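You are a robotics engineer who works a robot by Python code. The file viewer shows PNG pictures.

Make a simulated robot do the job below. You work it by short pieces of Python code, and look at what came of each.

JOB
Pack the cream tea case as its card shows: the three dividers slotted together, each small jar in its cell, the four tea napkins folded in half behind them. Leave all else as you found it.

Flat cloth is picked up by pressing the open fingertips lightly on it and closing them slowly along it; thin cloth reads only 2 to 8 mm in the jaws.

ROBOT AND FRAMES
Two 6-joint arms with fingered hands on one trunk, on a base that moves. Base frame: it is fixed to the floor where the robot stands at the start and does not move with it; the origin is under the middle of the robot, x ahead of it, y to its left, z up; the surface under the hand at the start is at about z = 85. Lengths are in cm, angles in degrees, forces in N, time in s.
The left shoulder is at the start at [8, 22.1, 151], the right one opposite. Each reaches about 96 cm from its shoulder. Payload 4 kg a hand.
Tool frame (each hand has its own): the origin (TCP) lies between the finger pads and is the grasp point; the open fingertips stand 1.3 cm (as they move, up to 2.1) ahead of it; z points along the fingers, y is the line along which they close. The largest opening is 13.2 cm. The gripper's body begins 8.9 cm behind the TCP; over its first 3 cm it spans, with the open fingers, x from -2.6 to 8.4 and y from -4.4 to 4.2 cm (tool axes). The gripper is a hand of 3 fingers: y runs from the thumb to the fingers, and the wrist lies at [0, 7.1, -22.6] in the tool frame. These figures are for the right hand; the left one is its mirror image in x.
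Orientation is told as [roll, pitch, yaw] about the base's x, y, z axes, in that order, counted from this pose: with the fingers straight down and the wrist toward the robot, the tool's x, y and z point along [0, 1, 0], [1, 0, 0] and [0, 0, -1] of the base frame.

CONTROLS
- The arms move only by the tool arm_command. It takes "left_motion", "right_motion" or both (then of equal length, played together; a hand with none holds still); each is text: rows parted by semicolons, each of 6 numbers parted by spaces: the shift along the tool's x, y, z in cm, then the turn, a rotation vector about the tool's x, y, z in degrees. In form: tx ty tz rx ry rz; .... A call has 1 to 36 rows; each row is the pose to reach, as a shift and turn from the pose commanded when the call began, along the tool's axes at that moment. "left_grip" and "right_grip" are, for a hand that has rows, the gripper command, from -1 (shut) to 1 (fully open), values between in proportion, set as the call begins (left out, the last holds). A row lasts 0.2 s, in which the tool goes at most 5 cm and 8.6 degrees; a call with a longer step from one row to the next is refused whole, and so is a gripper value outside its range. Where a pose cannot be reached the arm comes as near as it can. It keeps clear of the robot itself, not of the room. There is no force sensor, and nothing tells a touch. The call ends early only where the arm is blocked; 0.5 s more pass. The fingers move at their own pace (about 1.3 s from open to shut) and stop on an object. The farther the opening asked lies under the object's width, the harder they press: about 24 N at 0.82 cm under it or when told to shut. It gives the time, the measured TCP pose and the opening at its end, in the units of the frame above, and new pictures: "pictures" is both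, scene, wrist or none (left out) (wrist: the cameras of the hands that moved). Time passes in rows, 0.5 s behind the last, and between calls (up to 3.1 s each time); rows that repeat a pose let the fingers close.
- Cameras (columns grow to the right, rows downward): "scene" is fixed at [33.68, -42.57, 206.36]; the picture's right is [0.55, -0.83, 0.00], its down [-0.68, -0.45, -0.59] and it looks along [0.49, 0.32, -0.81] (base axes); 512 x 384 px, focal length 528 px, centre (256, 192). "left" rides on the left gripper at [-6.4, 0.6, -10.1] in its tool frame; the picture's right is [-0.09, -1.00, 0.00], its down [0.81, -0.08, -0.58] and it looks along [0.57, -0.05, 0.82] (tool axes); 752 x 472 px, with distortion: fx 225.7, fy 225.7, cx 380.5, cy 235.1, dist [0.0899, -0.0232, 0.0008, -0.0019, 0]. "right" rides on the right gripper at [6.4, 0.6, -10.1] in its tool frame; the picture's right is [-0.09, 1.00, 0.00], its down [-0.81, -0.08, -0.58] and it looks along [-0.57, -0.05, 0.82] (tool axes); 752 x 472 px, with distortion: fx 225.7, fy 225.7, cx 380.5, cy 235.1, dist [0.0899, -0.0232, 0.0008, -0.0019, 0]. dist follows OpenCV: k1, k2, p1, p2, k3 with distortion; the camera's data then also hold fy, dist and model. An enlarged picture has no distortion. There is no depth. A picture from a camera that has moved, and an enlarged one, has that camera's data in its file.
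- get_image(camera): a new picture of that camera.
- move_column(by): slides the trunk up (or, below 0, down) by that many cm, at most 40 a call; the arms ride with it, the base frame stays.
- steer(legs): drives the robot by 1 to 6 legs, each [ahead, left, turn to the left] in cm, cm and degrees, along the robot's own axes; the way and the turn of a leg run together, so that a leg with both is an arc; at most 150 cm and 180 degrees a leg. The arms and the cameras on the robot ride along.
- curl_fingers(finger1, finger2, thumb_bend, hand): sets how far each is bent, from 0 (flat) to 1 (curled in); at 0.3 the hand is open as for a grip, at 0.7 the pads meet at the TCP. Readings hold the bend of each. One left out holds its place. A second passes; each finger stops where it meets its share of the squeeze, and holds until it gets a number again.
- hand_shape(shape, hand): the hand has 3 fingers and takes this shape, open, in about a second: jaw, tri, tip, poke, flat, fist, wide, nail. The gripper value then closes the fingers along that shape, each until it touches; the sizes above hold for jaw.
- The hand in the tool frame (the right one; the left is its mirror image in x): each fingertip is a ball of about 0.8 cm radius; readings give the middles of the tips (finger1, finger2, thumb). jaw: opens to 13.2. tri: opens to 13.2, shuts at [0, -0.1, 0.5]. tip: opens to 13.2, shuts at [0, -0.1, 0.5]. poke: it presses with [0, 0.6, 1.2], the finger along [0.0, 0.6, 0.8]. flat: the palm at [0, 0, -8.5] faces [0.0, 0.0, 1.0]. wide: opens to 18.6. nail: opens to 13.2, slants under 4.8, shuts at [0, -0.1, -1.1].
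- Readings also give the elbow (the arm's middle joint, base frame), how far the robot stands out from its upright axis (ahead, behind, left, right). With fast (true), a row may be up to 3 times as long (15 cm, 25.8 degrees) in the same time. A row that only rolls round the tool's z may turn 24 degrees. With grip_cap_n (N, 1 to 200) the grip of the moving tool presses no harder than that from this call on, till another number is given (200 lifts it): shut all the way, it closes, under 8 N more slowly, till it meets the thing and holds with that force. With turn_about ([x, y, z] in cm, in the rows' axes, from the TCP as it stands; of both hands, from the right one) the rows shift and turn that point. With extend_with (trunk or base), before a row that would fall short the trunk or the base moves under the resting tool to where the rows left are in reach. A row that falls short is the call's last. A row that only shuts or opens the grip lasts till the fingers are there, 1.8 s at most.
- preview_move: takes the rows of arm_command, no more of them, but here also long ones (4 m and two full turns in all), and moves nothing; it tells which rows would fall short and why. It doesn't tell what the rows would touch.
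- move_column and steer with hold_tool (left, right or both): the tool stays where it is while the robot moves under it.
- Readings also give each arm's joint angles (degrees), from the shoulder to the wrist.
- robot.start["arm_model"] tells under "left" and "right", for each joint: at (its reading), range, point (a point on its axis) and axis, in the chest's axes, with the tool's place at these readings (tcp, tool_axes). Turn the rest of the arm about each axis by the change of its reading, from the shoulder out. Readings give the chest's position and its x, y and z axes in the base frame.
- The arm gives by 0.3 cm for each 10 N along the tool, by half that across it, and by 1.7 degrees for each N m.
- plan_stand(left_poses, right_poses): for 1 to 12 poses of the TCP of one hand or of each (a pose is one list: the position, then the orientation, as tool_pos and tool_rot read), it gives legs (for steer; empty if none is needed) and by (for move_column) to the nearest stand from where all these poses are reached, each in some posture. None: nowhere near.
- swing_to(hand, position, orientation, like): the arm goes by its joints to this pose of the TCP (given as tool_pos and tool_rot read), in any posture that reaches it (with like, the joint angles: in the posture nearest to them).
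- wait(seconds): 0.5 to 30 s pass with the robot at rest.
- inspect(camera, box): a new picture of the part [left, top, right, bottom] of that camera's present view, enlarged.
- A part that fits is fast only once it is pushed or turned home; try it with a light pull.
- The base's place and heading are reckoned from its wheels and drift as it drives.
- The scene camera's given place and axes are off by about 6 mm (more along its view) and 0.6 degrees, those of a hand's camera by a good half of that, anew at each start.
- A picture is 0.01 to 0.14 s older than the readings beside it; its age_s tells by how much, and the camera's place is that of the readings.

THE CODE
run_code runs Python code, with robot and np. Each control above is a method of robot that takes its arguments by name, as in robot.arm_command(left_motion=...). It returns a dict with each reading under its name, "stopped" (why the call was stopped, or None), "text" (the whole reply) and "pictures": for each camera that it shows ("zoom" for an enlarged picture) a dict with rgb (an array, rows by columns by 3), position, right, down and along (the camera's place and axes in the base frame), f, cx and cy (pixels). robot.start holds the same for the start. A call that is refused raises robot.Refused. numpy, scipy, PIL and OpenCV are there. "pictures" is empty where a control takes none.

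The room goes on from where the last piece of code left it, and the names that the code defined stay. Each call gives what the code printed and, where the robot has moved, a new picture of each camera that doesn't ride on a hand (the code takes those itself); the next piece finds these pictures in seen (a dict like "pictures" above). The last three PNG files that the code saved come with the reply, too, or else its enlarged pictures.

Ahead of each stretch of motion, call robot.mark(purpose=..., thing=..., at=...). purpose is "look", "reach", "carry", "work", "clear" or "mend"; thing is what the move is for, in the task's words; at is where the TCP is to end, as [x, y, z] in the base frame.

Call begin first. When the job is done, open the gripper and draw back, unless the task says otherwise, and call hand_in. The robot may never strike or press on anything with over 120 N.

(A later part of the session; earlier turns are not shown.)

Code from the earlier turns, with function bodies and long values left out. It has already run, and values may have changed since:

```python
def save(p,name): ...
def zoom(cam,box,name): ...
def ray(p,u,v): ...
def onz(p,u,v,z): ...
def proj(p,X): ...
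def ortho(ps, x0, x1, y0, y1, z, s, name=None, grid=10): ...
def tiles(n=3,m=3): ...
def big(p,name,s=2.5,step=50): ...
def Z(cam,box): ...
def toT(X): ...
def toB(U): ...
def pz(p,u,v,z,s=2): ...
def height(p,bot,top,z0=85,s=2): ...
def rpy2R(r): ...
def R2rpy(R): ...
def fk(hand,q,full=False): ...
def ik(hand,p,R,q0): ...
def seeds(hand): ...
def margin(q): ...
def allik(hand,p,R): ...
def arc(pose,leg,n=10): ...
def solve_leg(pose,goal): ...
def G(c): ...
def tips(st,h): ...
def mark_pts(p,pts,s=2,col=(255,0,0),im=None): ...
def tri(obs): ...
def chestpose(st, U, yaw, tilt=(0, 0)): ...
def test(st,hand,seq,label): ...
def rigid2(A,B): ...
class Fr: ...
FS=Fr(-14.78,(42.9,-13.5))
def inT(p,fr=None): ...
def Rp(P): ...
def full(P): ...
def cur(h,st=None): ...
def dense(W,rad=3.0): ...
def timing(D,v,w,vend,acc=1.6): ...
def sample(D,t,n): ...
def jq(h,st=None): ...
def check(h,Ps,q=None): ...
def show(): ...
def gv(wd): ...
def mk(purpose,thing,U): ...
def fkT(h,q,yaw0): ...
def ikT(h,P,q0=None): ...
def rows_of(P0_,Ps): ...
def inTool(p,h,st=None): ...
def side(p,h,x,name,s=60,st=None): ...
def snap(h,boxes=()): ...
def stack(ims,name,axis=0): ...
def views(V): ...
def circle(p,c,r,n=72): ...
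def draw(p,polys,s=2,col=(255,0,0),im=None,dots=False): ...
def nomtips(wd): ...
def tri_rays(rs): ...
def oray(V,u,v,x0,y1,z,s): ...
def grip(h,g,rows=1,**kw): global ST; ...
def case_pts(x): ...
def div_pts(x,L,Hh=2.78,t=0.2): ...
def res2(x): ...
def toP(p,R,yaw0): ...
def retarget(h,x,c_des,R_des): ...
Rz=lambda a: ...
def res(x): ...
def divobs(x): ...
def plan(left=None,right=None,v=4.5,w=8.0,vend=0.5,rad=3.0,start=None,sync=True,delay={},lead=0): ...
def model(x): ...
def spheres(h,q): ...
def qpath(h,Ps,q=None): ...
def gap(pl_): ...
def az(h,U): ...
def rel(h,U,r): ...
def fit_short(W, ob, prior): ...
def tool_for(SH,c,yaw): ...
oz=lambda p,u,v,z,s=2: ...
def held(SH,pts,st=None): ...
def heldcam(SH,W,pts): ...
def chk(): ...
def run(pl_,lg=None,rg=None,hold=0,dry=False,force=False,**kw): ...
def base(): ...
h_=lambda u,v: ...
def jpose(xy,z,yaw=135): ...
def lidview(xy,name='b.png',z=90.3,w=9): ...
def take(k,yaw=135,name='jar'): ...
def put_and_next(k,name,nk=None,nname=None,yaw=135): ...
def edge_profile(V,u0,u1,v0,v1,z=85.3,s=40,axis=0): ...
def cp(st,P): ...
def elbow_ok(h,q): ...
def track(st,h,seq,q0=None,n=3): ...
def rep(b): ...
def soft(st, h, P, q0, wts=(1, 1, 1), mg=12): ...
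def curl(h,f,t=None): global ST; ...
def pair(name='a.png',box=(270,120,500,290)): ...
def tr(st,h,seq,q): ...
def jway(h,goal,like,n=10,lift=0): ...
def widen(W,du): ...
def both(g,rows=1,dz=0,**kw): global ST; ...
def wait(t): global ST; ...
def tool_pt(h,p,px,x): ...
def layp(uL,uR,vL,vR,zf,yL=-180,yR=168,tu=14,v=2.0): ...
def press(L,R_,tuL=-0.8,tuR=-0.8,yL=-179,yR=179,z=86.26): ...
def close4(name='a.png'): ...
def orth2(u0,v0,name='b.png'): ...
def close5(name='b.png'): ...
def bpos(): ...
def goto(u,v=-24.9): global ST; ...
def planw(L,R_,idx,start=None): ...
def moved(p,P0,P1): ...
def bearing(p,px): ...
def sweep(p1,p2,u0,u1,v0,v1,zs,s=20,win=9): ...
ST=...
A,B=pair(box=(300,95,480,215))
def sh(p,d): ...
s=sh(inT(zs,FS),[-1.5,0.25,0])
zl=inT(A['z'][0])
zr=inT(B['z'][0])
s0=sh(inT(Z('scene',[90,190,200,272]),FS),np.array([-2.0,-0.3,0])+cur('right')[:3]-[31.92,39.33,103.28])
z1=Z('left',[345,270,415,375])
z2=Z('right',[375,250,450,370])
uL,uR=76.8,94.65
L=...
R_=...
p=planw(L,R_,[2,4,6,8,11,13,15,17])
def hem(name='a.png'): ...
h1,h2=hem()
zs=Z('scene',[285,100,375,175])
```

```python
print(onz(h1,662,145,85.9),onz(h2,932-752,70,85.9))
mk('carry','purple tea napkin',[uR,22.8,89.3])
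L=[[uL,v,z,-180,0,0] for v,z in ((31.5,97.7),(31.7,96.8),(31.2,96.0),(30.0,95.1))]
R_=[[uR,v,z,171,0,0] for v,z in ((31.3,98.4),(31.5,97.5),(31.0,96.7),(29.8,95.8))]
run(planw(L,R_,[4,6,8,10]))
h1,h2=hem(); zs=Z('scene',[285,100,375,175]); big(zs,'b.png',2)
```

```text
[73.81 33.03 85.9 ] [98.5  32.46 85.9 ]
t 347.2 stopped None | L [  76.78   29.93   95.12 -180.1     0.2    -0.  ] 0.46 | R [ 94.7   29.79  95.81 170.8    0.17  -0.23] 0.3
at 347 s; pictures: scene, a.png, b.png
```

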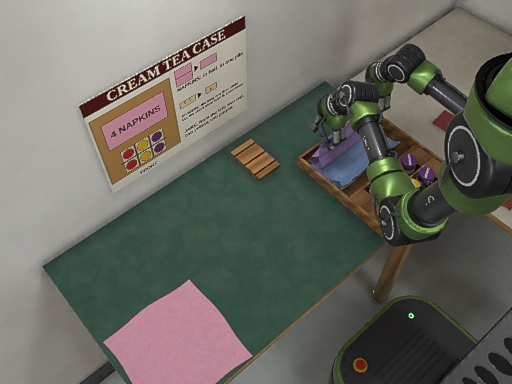

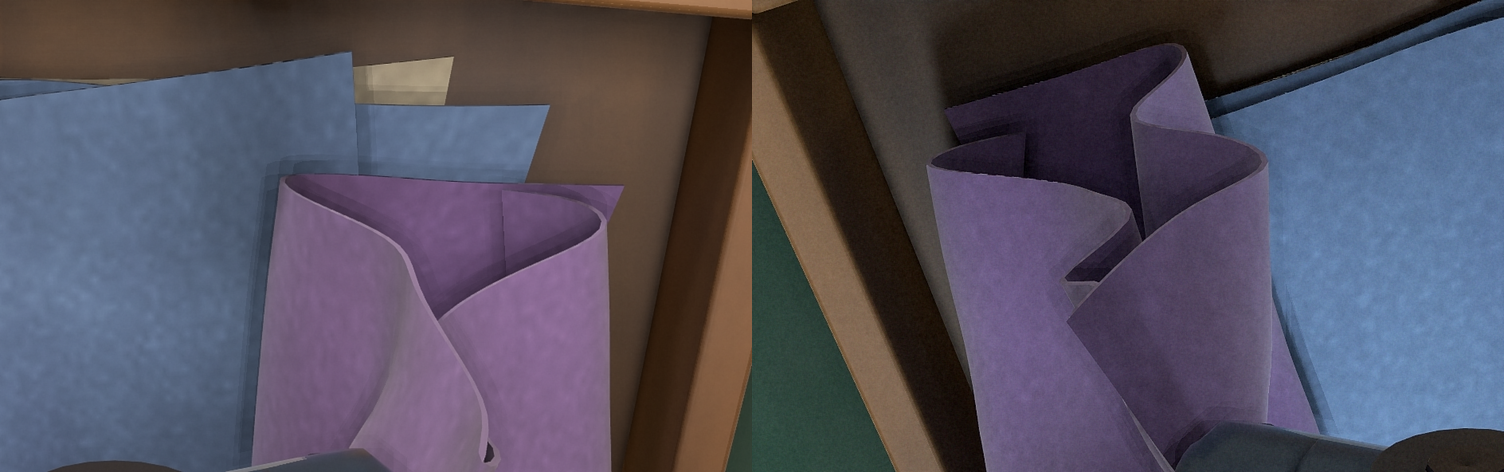

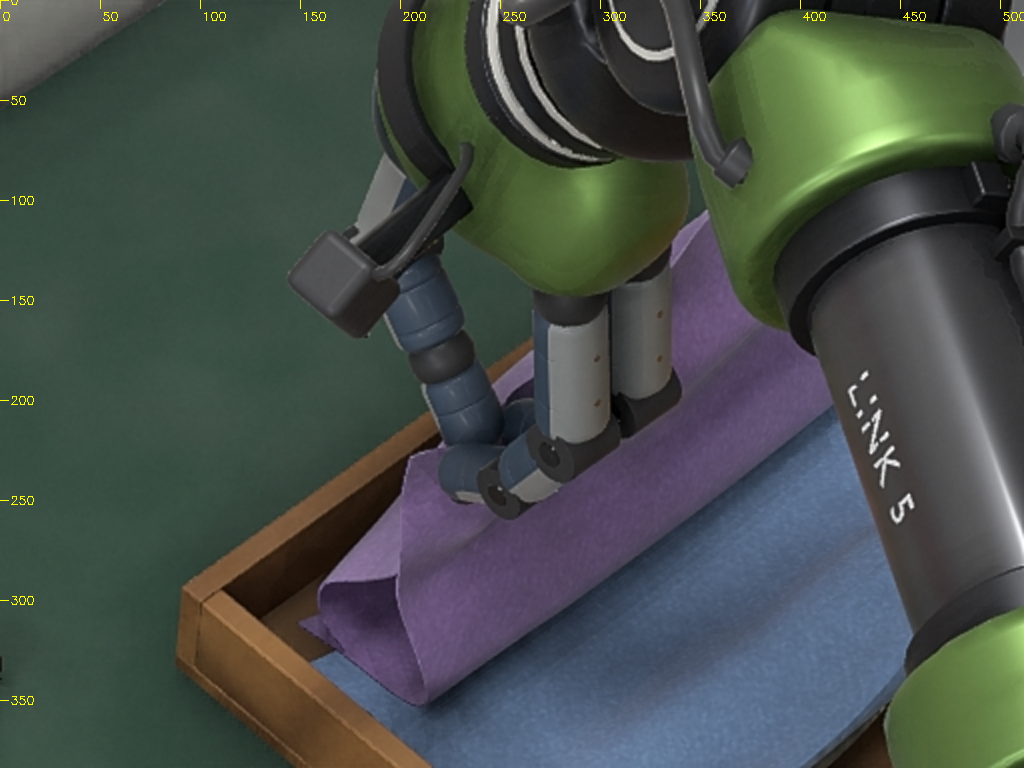

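```python
print(onz(h1,622,187,85.9),onz(h1,501,190,86.3),onz(h2,945-752,110,85.9),onz(h2,1025-752,133,86.2))
mk('mend','purple tea napkin',[uR,29.3,98])
run(planw([[uL,29.5,97.3,-180,0,0]],[[uR,29.3,98.0,171,0,0]],[4]))
h1,h2=hem(); zs=Z('scene',[285,100,375,175]); big(zs,'b.png',2)
```

```text
[73.93 33.26 85.9 ] [74.05 31.44 86.3 ] [98.33 33.15 85.9 ] [97.76 32.01 86.2 ]
t 348.7 stopped None | L [  76.79   29.52   97.22 -179.7    -0.4    -0.1 ] 0.46 | R [ 94.69  29.31  97.99 170.8    0.08   0.49] 0.3
at 349 s; pictures: scene, a.png, b.png
```

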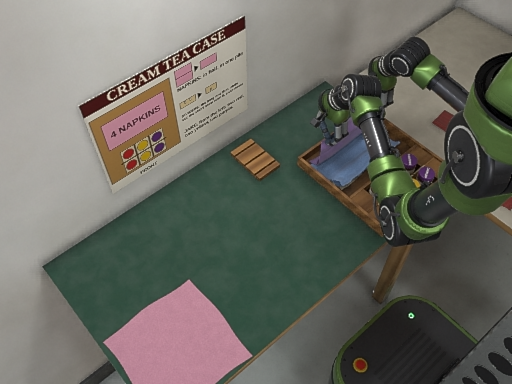

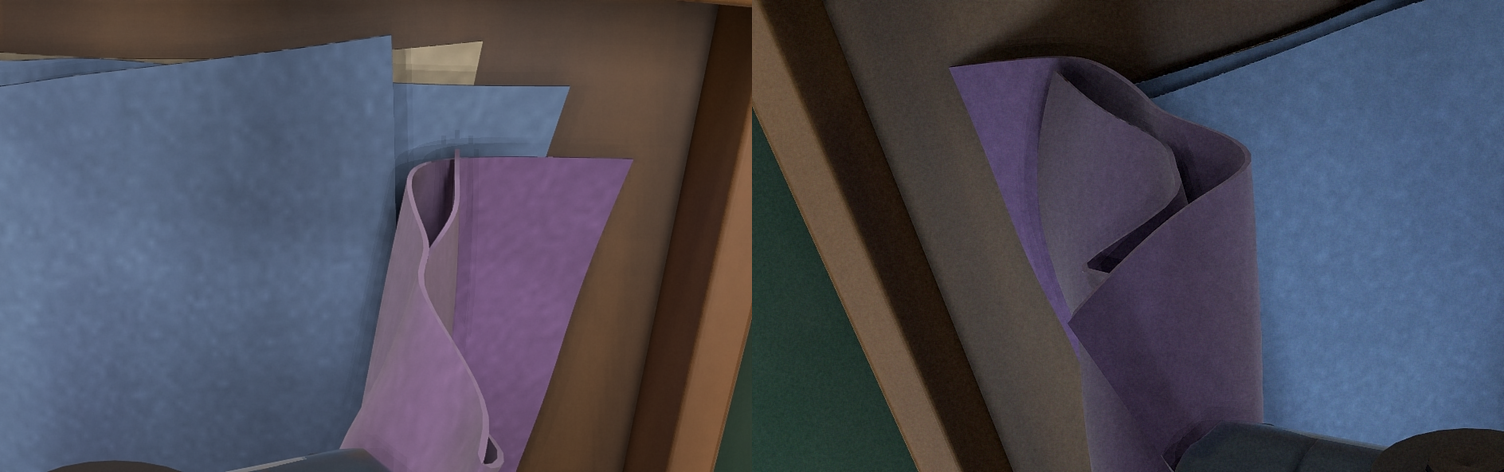

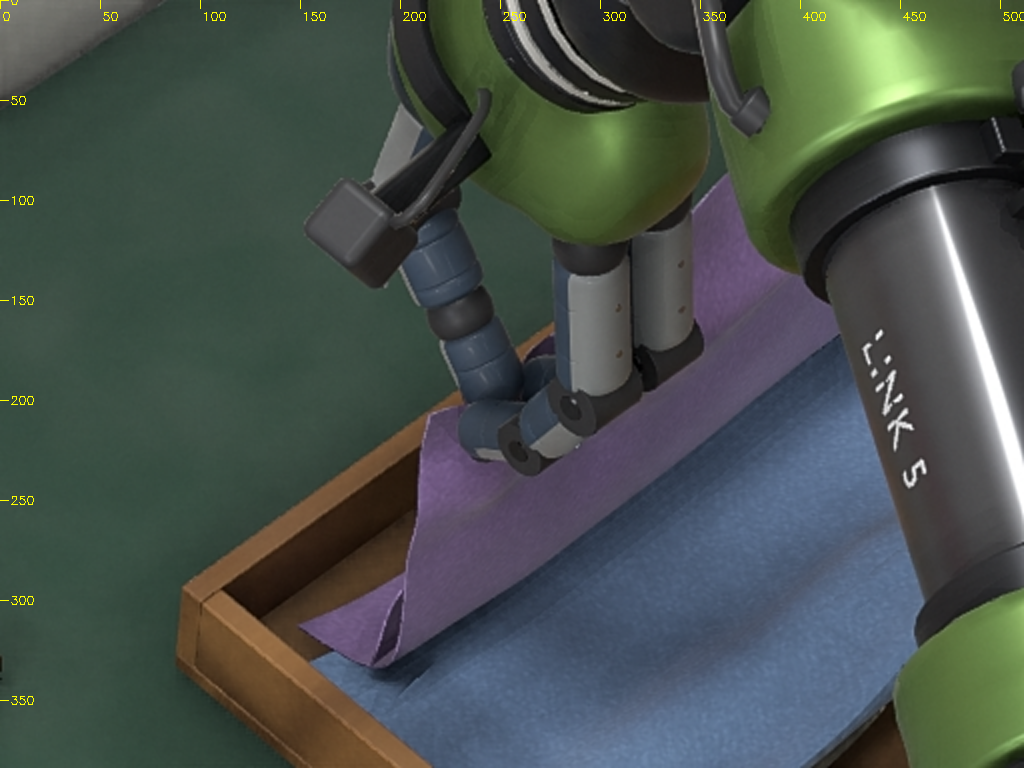

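```python
mk('carry','purple tea napkin',[uR,22.8,89.3])
L=[[uL+0.1,v,z,-180,0,0] for v,z in ((29.8,98.3),(31.7,98.4),(31.7,97.5),(30.9,96.6),(29.5,95.6))]
R_=[[uR,v,z,171,0,0] for v,z in ((29.5,99.0),(30.9,99.1),(30.9,98.2),(30.1,97.3),(28.8,96.3))]
run(planw(L,R_,[2,5,7,9,11]))
h1,h2=hem(); zs=Z('scene',[285,100,375,175]); big(zs,'b.png',2)
```

```text
t 351.6 stopped None | L [  76.88   29.54   95.66 -180.1     0.1    -0.  ] 0.46 | R [ 94.59  28.8   96.35 171.3    0.07  -0.21] 0.3
at 352 s; pictures: scene, a.png, b.png
```

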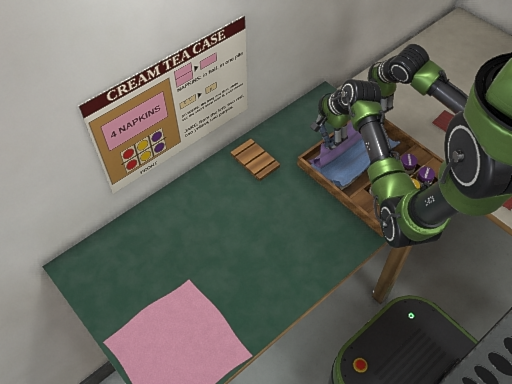

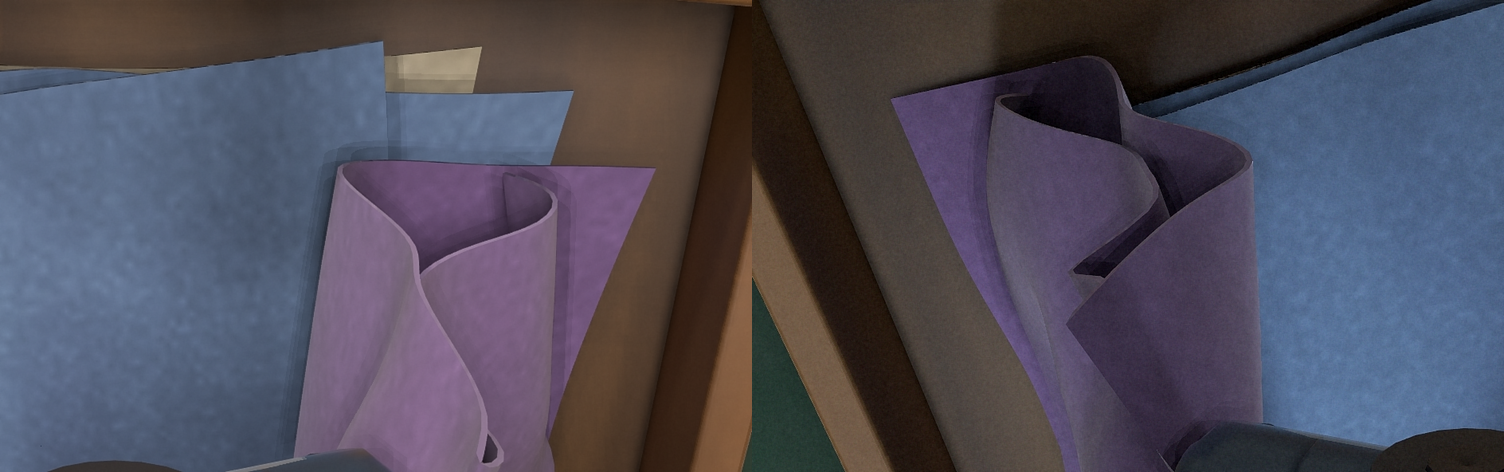

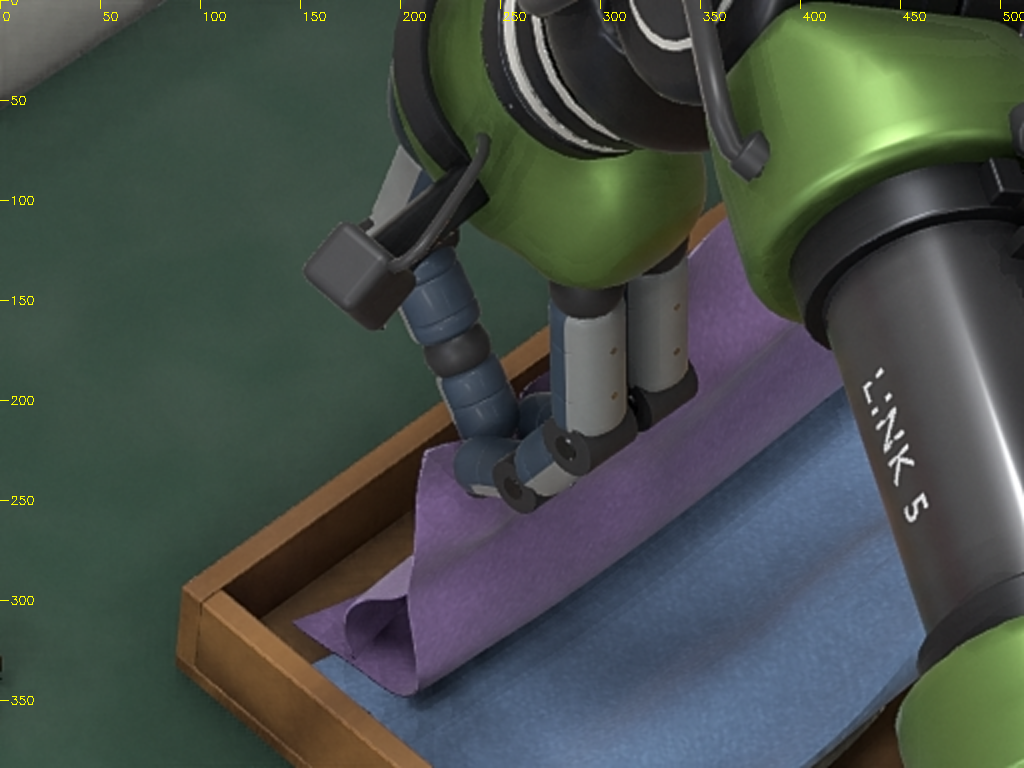

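```python
print(onz(h1,655,168,85.9),onz(h1,505,175,86.3),onz(h2,891-752,99,85.9),onz(h2,1025-752,97,86.2))
run(planw([[uL,26.6,95.6,-180,0,0]],[[uR,26.2,96.3,171,0,0]],[5]))
h1,h2=hem(); zs=Z('scene',[285,100,375,175]); big(zs,'b.png',2)
```

```text
[73.82 33.37 85.9 ] [74.04 31.09 86.3 ] [98.47 33.05 85.9 ] [98.03 30.95 86.2 ]
t 353.2 stopped None | L [  76.81   26.55   95.55 -180.1     0.      0.  ] 0.46 | R [ 94.64  26.23  96.27 170.8   -0.03  -0.2 ] 0.3
at 353 s; pictures: scene, a.png, b.png
```

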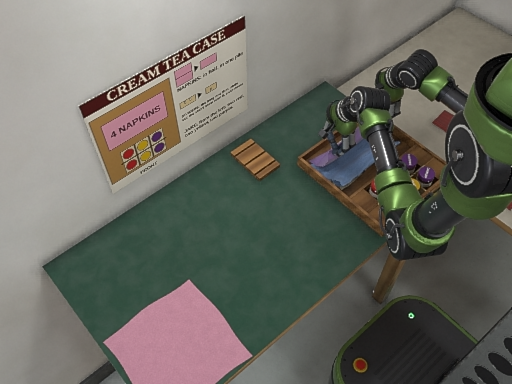

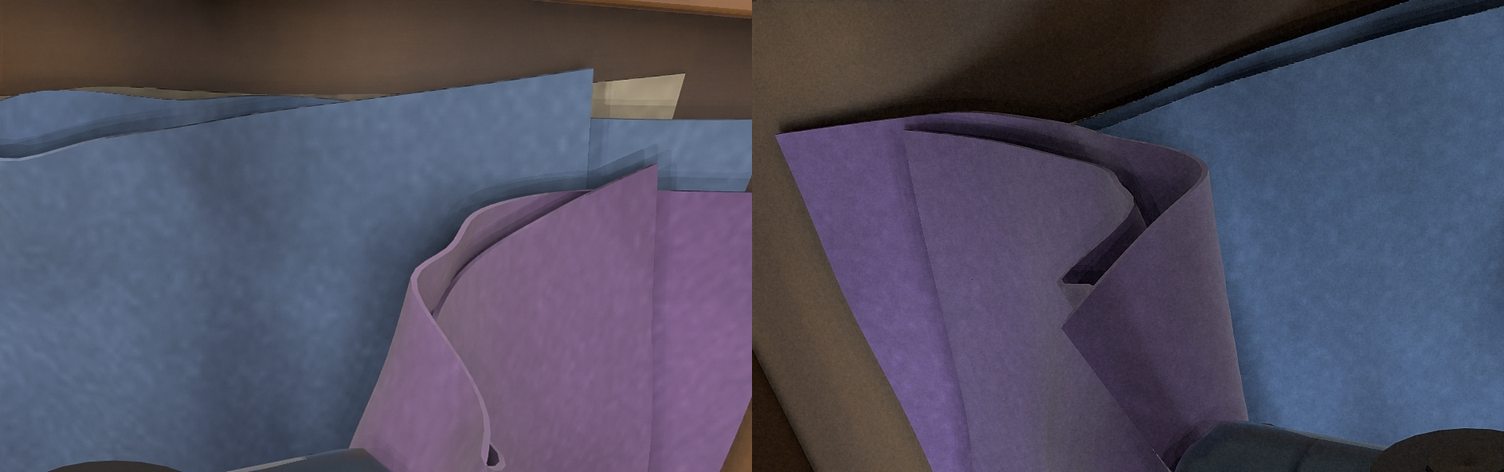

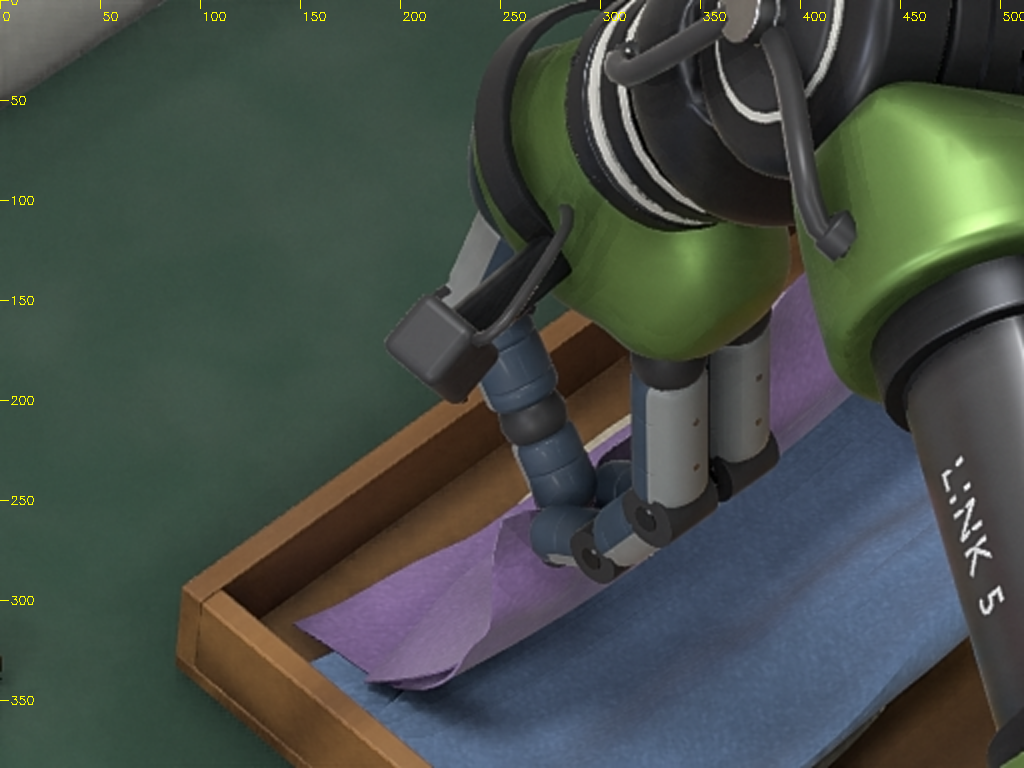

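```python
mk('carry','purple tea napkin',[uR,21.7,89.3])
run(planw([[uL,24.9,93.4,-180,2,0],[uL,23.1,91.0,-180,4,0],[uL,22.2,89.0,-180,5,0]],[[uR,24.5,94.0,171,2,0],[uR,22.7,91.5,171,4,0],[uR,21.8,89.3,171,5,0]],[3,6,9]))
A,B=pair(box=(290,110,530,230))
o1=ortho([views(A)[0]],69,103,12,38,86.5,26,None,grid=2); o2=ortho([views(B)[0]],69,103,12,38,86.5,26,None,grid=2)
stack([o1,o2],'b.png',1); zs=Z('scene',[300,125,375,190]); big(zs,'c.png',2)
```

```text
t 355.6 stopped None | L [  76.79   22.2    89.02 -179.8     4.6    -0.08] 0.46 | R [ 94.63  21.77  89.29 171.34   5.16   0.02] 0.3
at 356 s; pictures: scene, a.png, b.png, c.png
```

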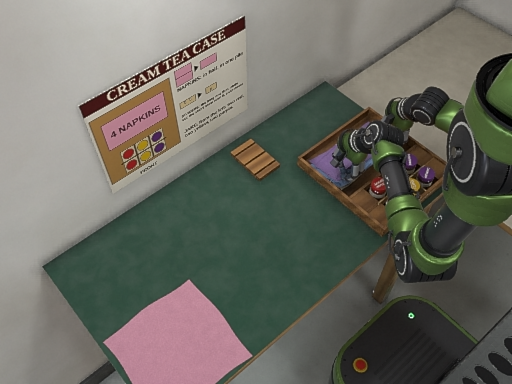

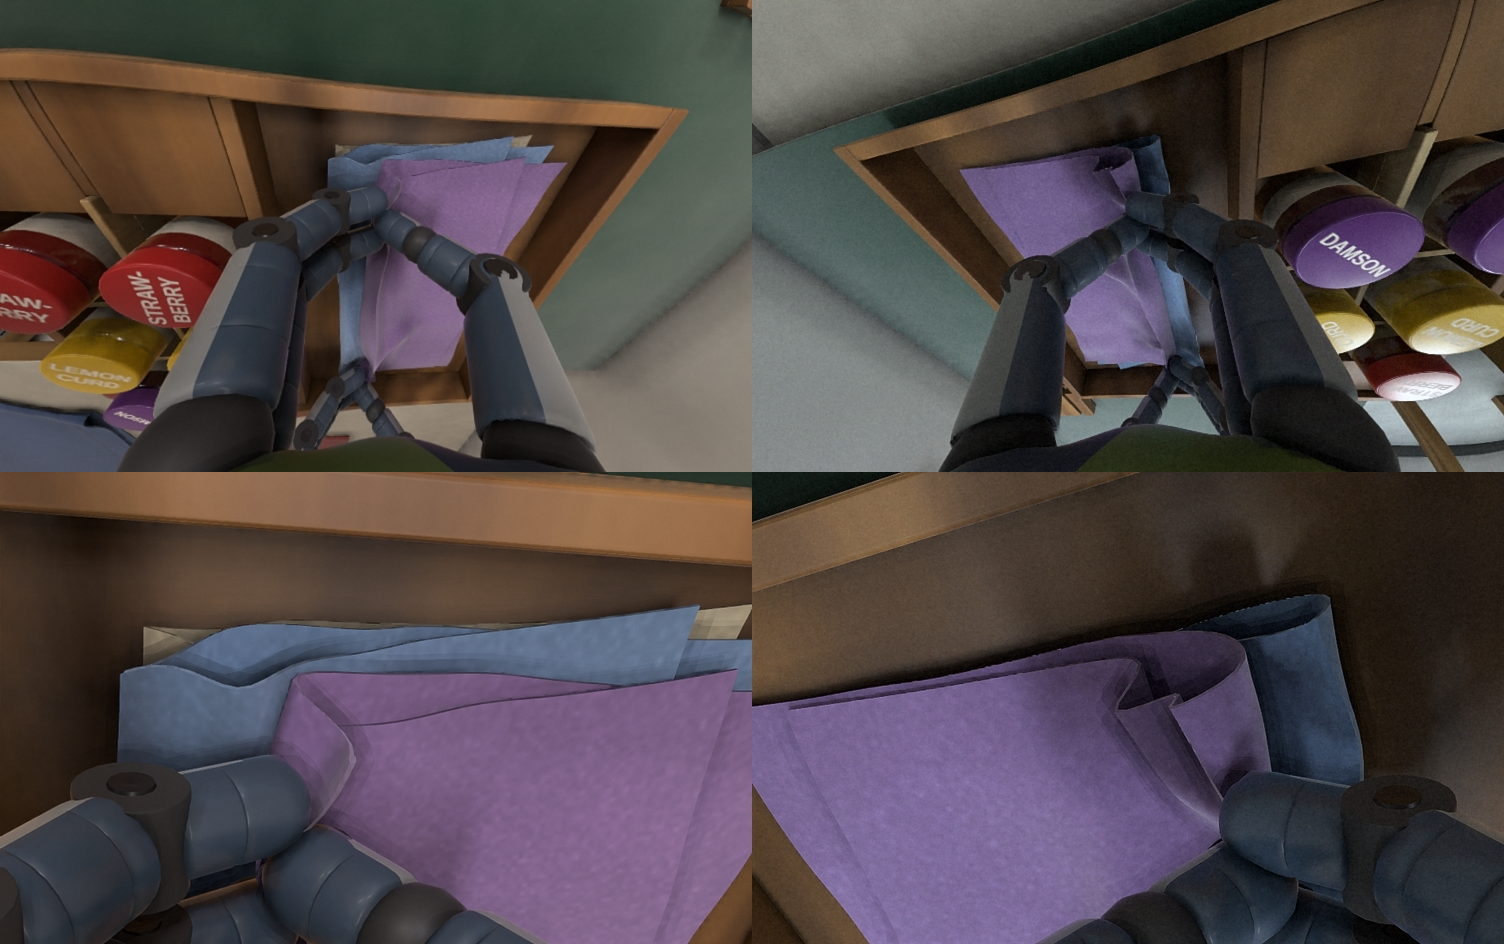

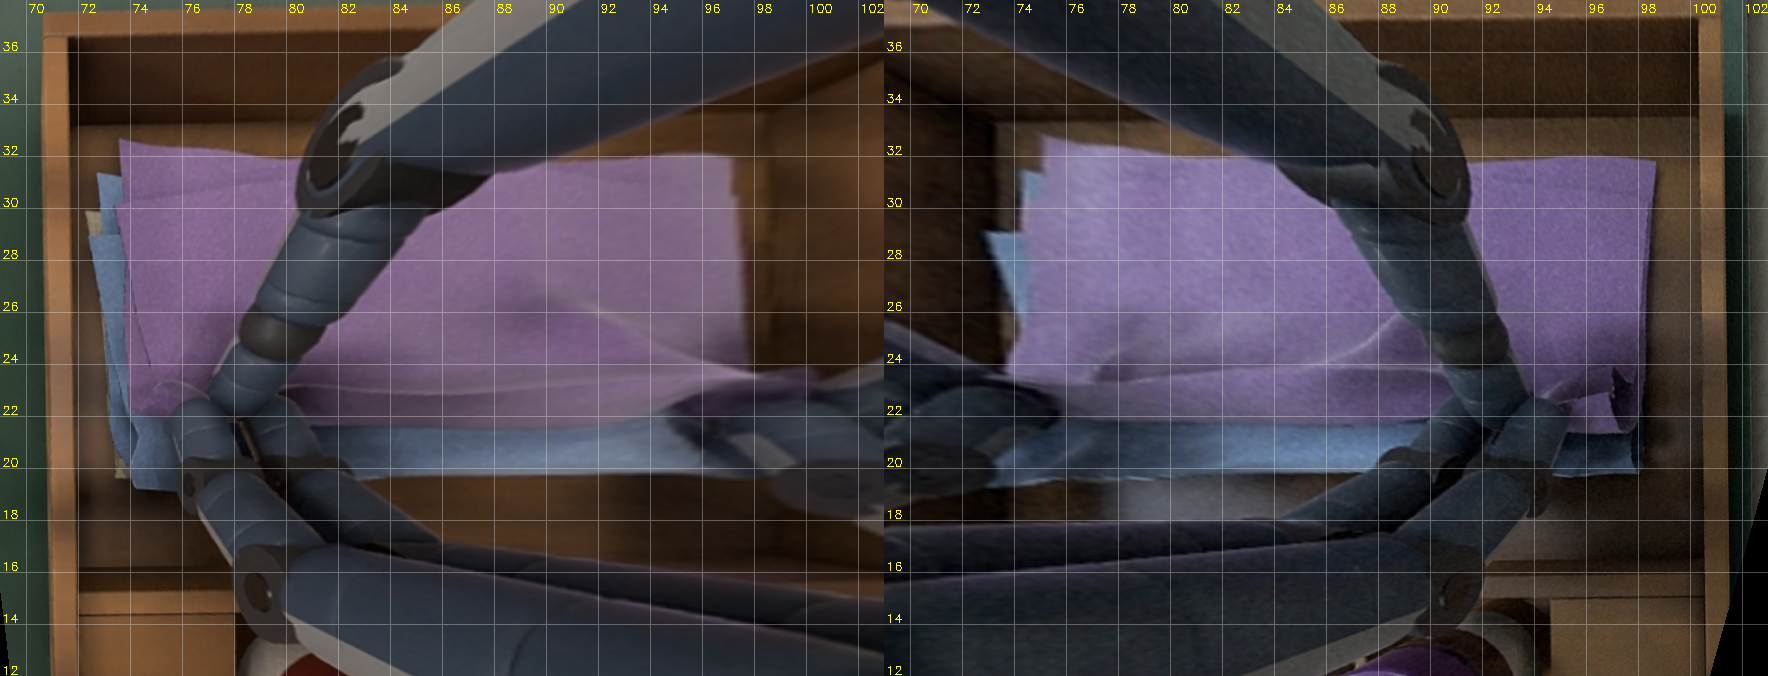

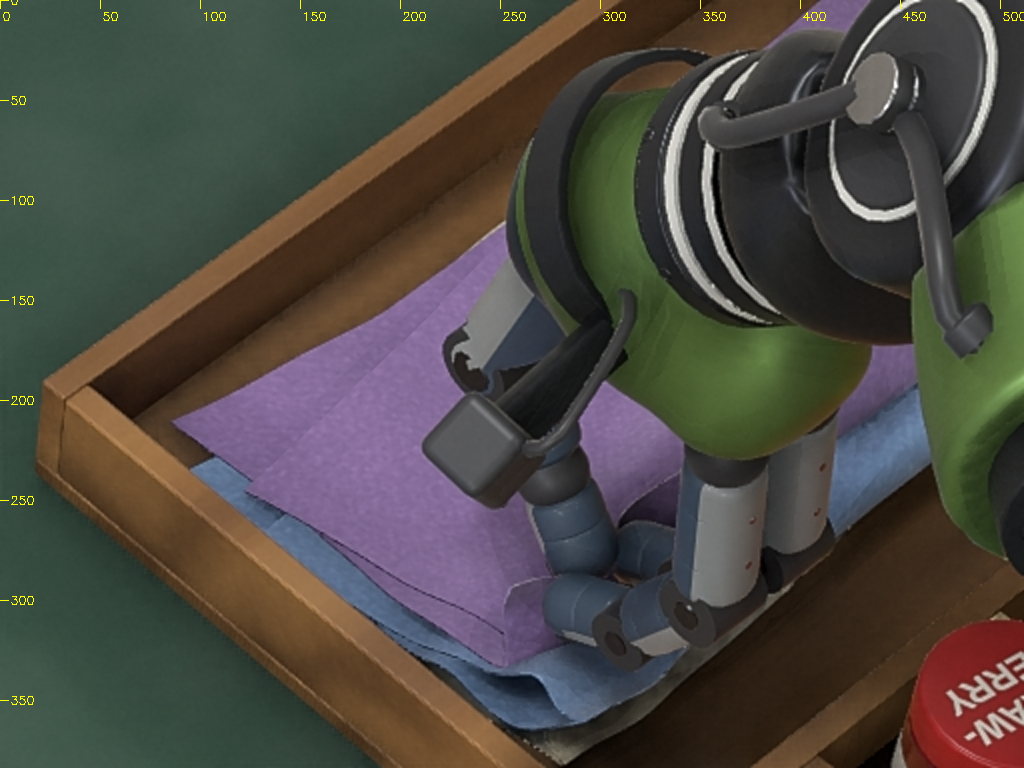

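```python
run(planw([[uL,21.5,89.0,-180,6,0]],[[uR,20.95,89.3,171,5,0]],[2]))
mk('clear','purple tea napkin',[uR,22.5,97])
p=planw([[uL,21.0,89.1,-180,5,0],[uL,20.3,89.8,-180,3,0],[uL,20.4,92.8,-180,1,0],[uL,22.5,97.5,-180,0,0]],[[uR,20.6,89.4,171,3,0],[uR,20.0,90.3,171,1,0],[uR,20.2,93.2,171,0,0],[uR+1.5,22.5,97.5,172,0,0]],[2,4,6,9])
run(p,lg=gv(2.2),rg=gv(2.2))
A,B=pair(box=(230,60,520,340))
o1=ortho([views(A)[0]],69,103,12,38,86.8,26,None,grid=2); o2=ortho([views(B)[0]],69,103,12,38,86.8,26,None,grid=2)
stack([o1,o2],'b.png',1); zs=Z('scene',[300,115,385,190]); big(zs,'c.png',2)
```

```text
t 356.4 stopped None | L [  76.85   21.49   89.01 -179.8     6.1     0.02] 0.46 | R [ 94.66  20.99  89.32 170.84   5.18   0.07] 0.3
t 358.7 stopped None | L [  76.76   22.47   97.54 -180.3     0.5     0.1 ] 2.3 | R [ 96.18  22.54  97.5  172.    -0.31  -0.06] 2.32
at 359 s; pictures: scene, a.png, b.png, c.png
```

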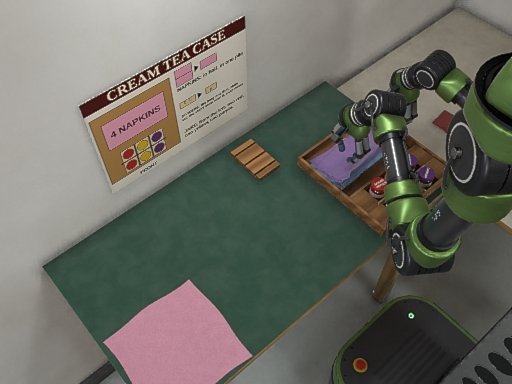

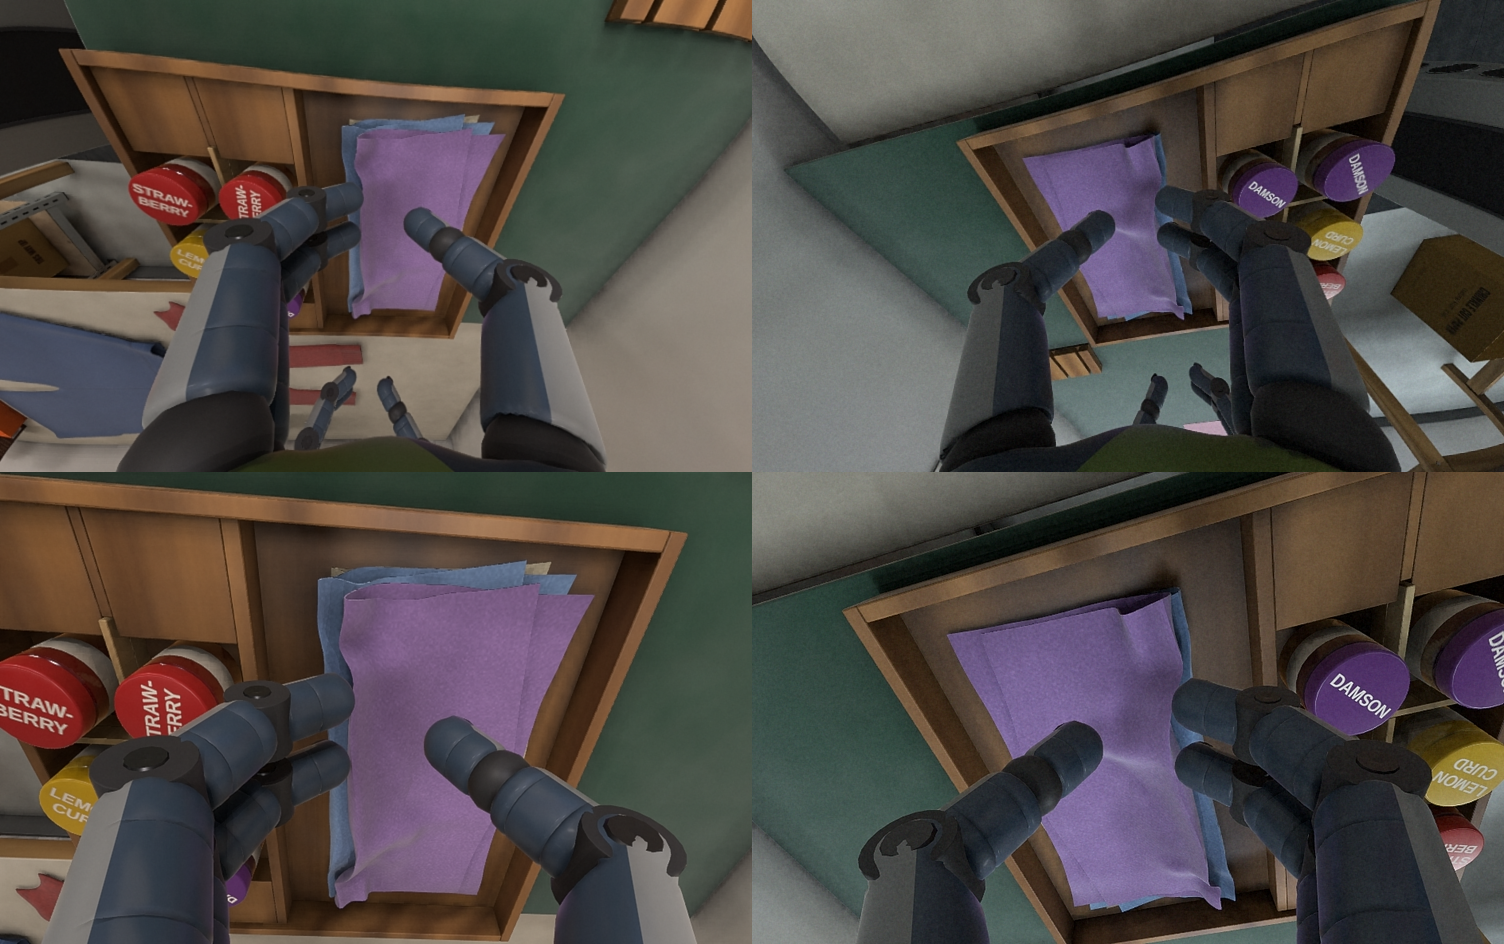

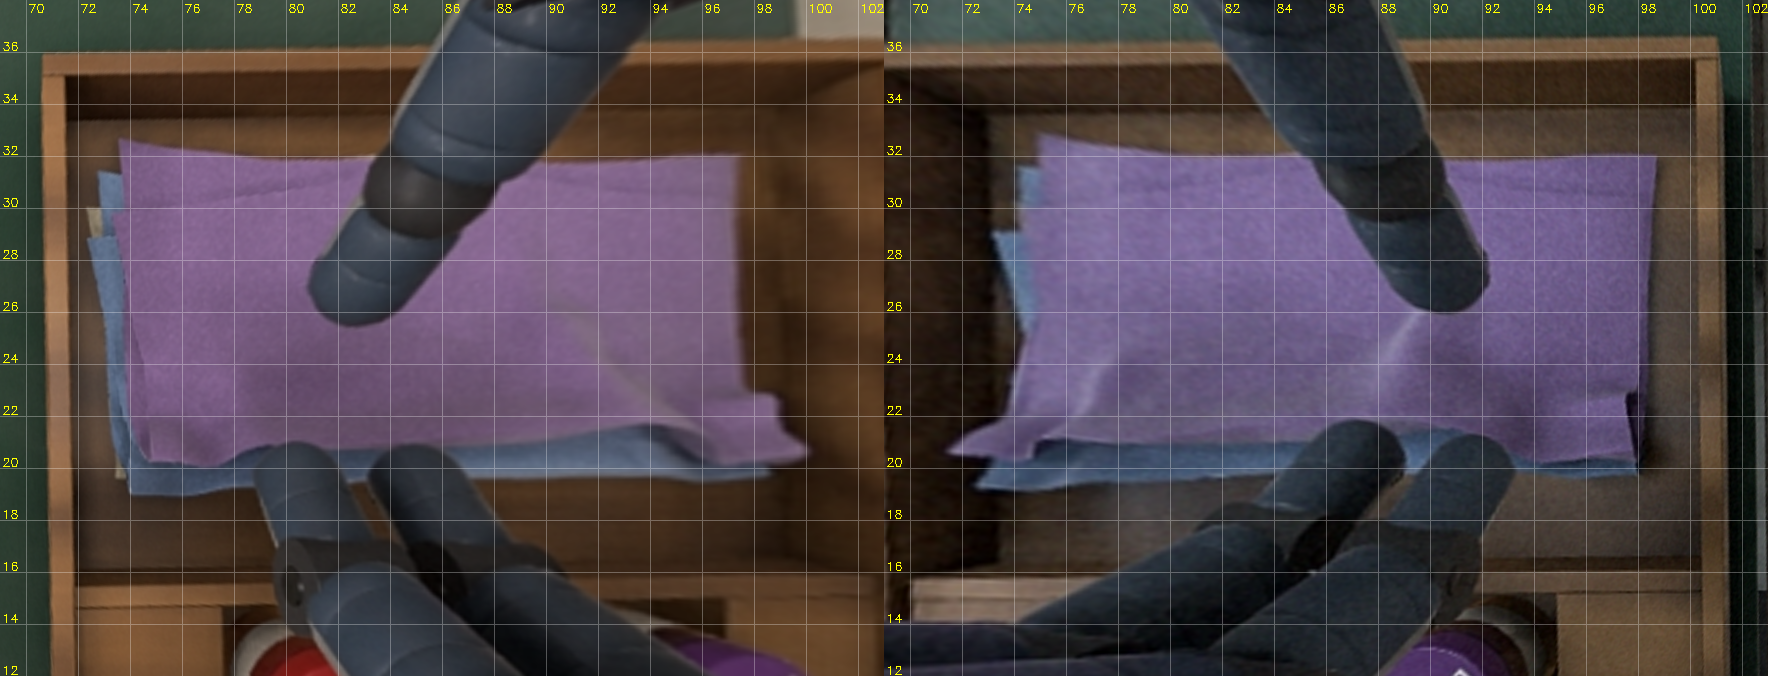

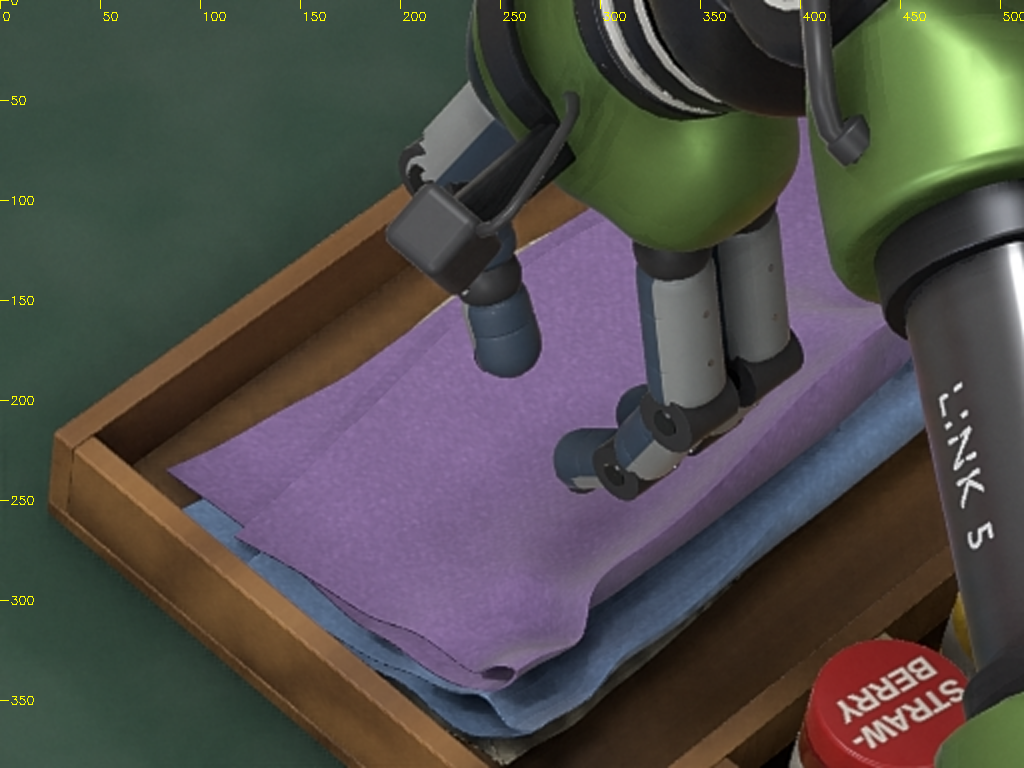

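```python
mk('reach','pink tea napkin',[22,12.7,89])
goto(13.6,-25.6)
A,B=pair(); orth2(-7,-2)
```

```text
base [ 15.99 -25.31   0.  ] 90.0 chest z 152.65
t 364.1 stopped stopped in leg 1: the robot was blocked; the commanded pose is now the measured one | L [  16.89   23.18   97.51 -180.8     0.1    -0.2 ] 2.3 | R [ 36.2   23.02  97.52 171.4   -0.24  -0.27] 2.32
at 364 s; pictures: scene, a.png, b.png
```

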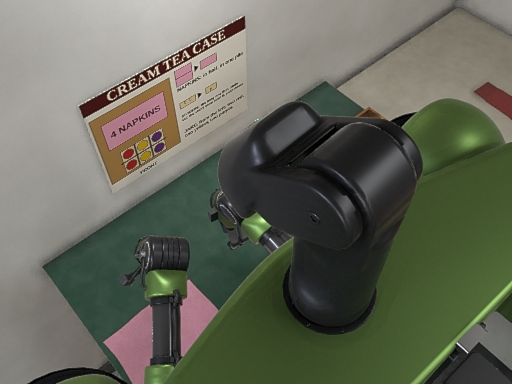

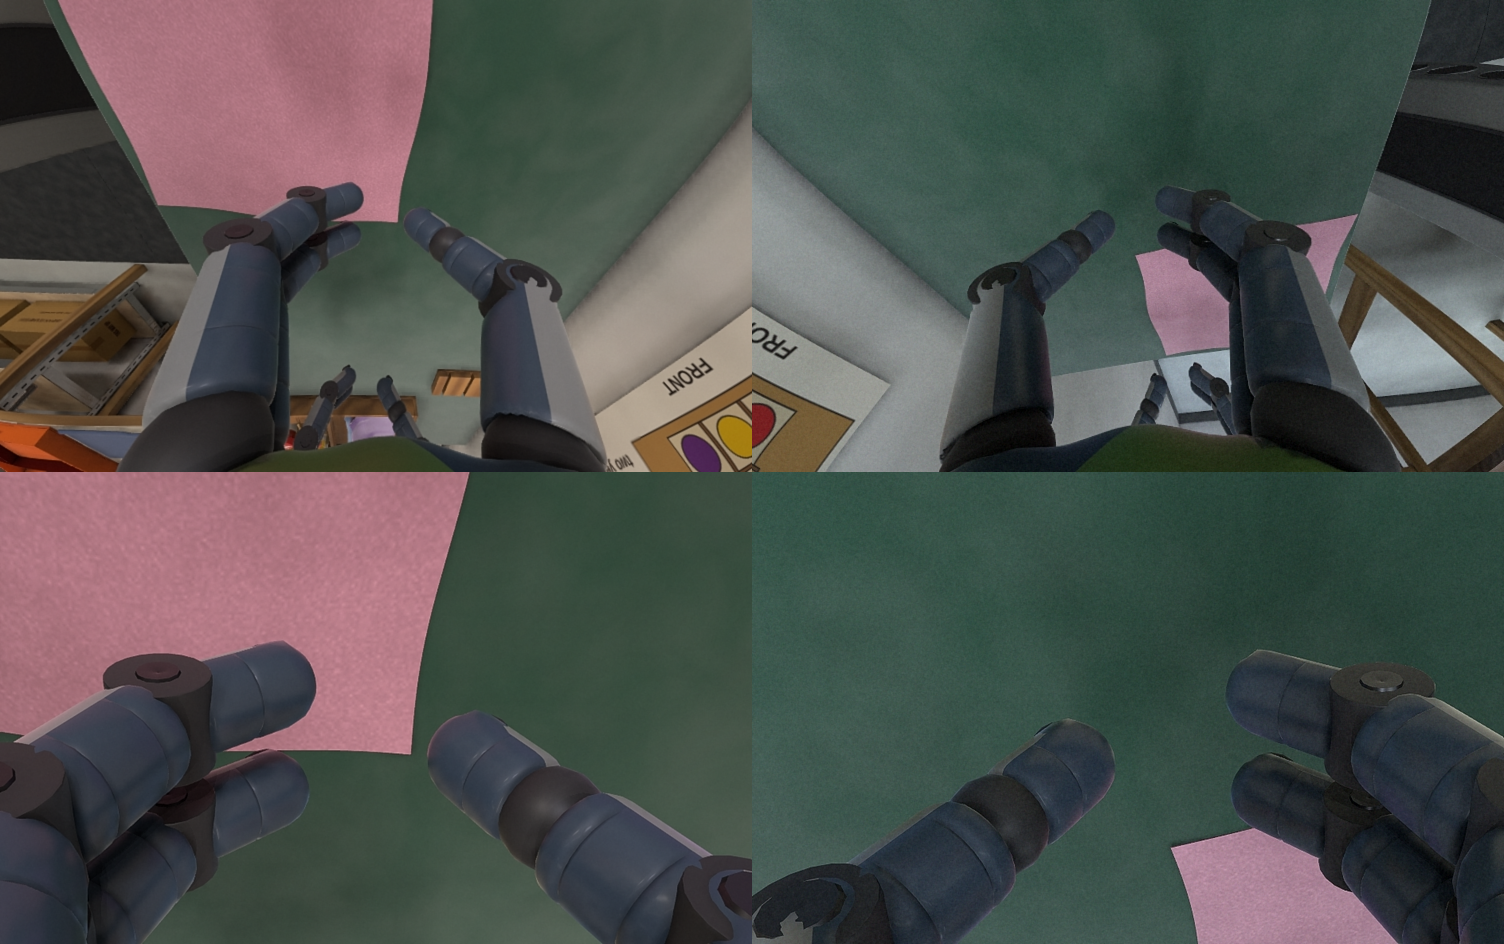

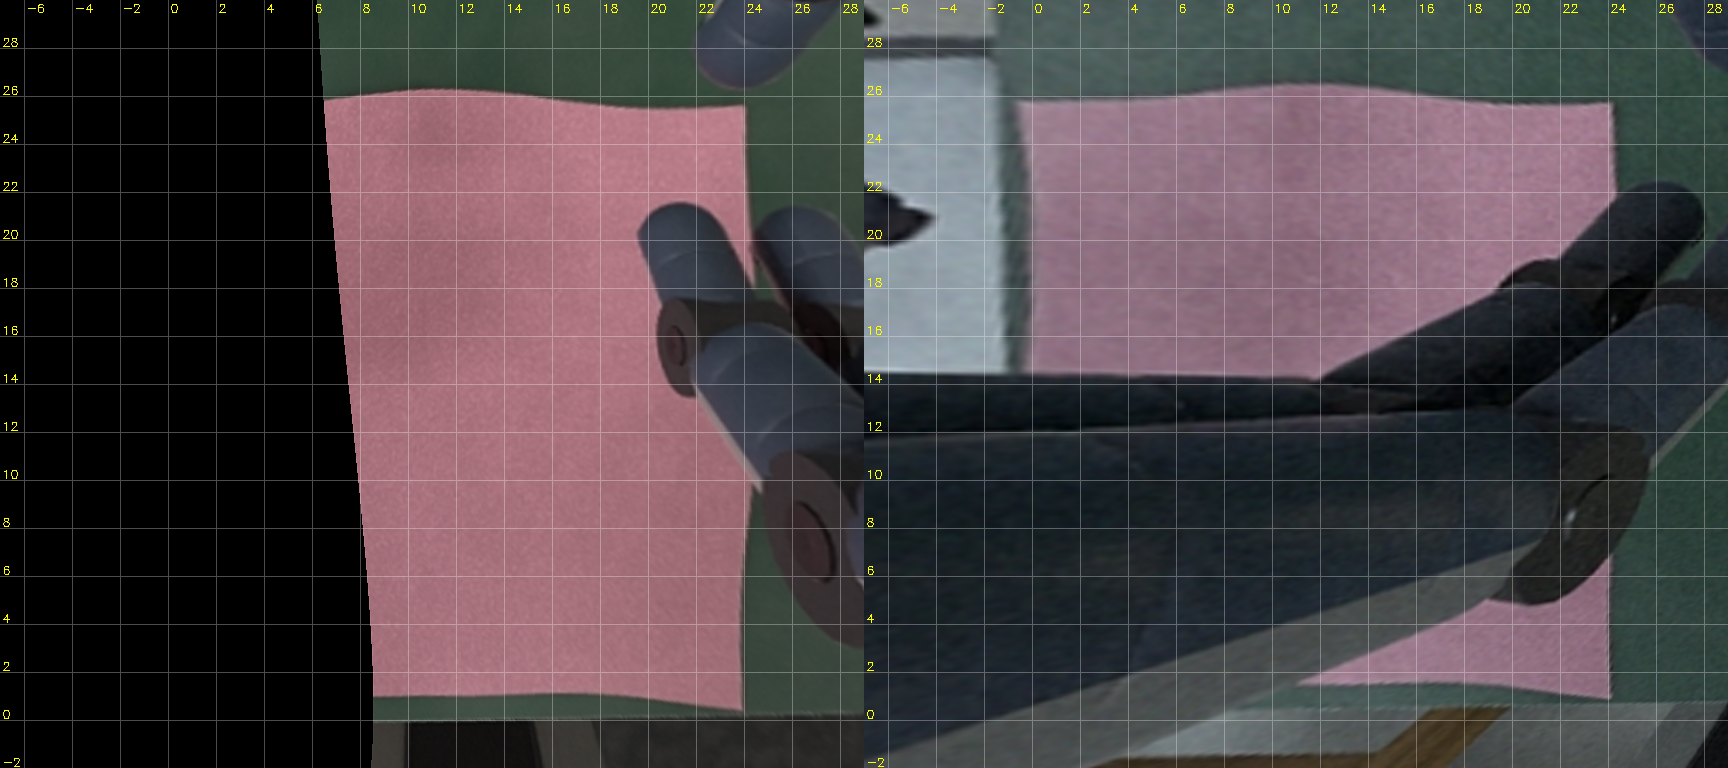

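```python
print(ST['text'])
big(G('scene'),'a.png',2.5); big(G('left'),'b.png',2); big(G('right'),'c.png',2)
```

```text
clock: 364.1
left_tool_pos: [64.02, 2.89, 97.51]
left_tool_rot: [0.2, 0.1, -105.5]
left_width: 2.3
left_shape: jaw
left_bend: [0.63, 0.63, 0.63]
left_fingertips: [[-1.17, 1.86, 0.5], [1.18, 1.9, 0.48], [-0.1, -1.97, 0.47]]
left_joint angles: [-36.4, 4.1, 0.0, 100.0, -23.7, -71.2, -143.6]
left_elbow: [36.5, -26.21, 115.4]
right_tool_pos: [82.66, -2.17, 97.52]
right_tool_rot: [0.3, -0.2, -113.3]
right_width: 2.32
right_shape: jaw
right_bend: [0.63, 0.63, 0.63]
right_fingertips: [[1.16, 1.94, 0.58], [-1.2, 1.9, 0.54], [0.0, -1.98, 0.36]]
right_joint angles: [-3.0, -7.8, 0.0, 112.7, -8.0, -65.7, -167.4]
right_elbow: [74.0, -42.6, 114.9]
trunk travel left (down, up): [-77.8, 6.2]
robot x, y, heading: [50.84, -43.79, 75.3]
stands out: [55.0, 29.0, 34.0, 29.0]
chest position: [49.65, -42.57, 152.65]
chest axes: [[0.251, 0.968, -0.0041], [-0.968, 0.251, -0.0094], [-0.0081, 0.0063, 0.9999]]
stopped in leg 1: the robot was blocked; the commanded pose is now the measured one
at 364 s; pictures: a.png, b.png, c.png
```

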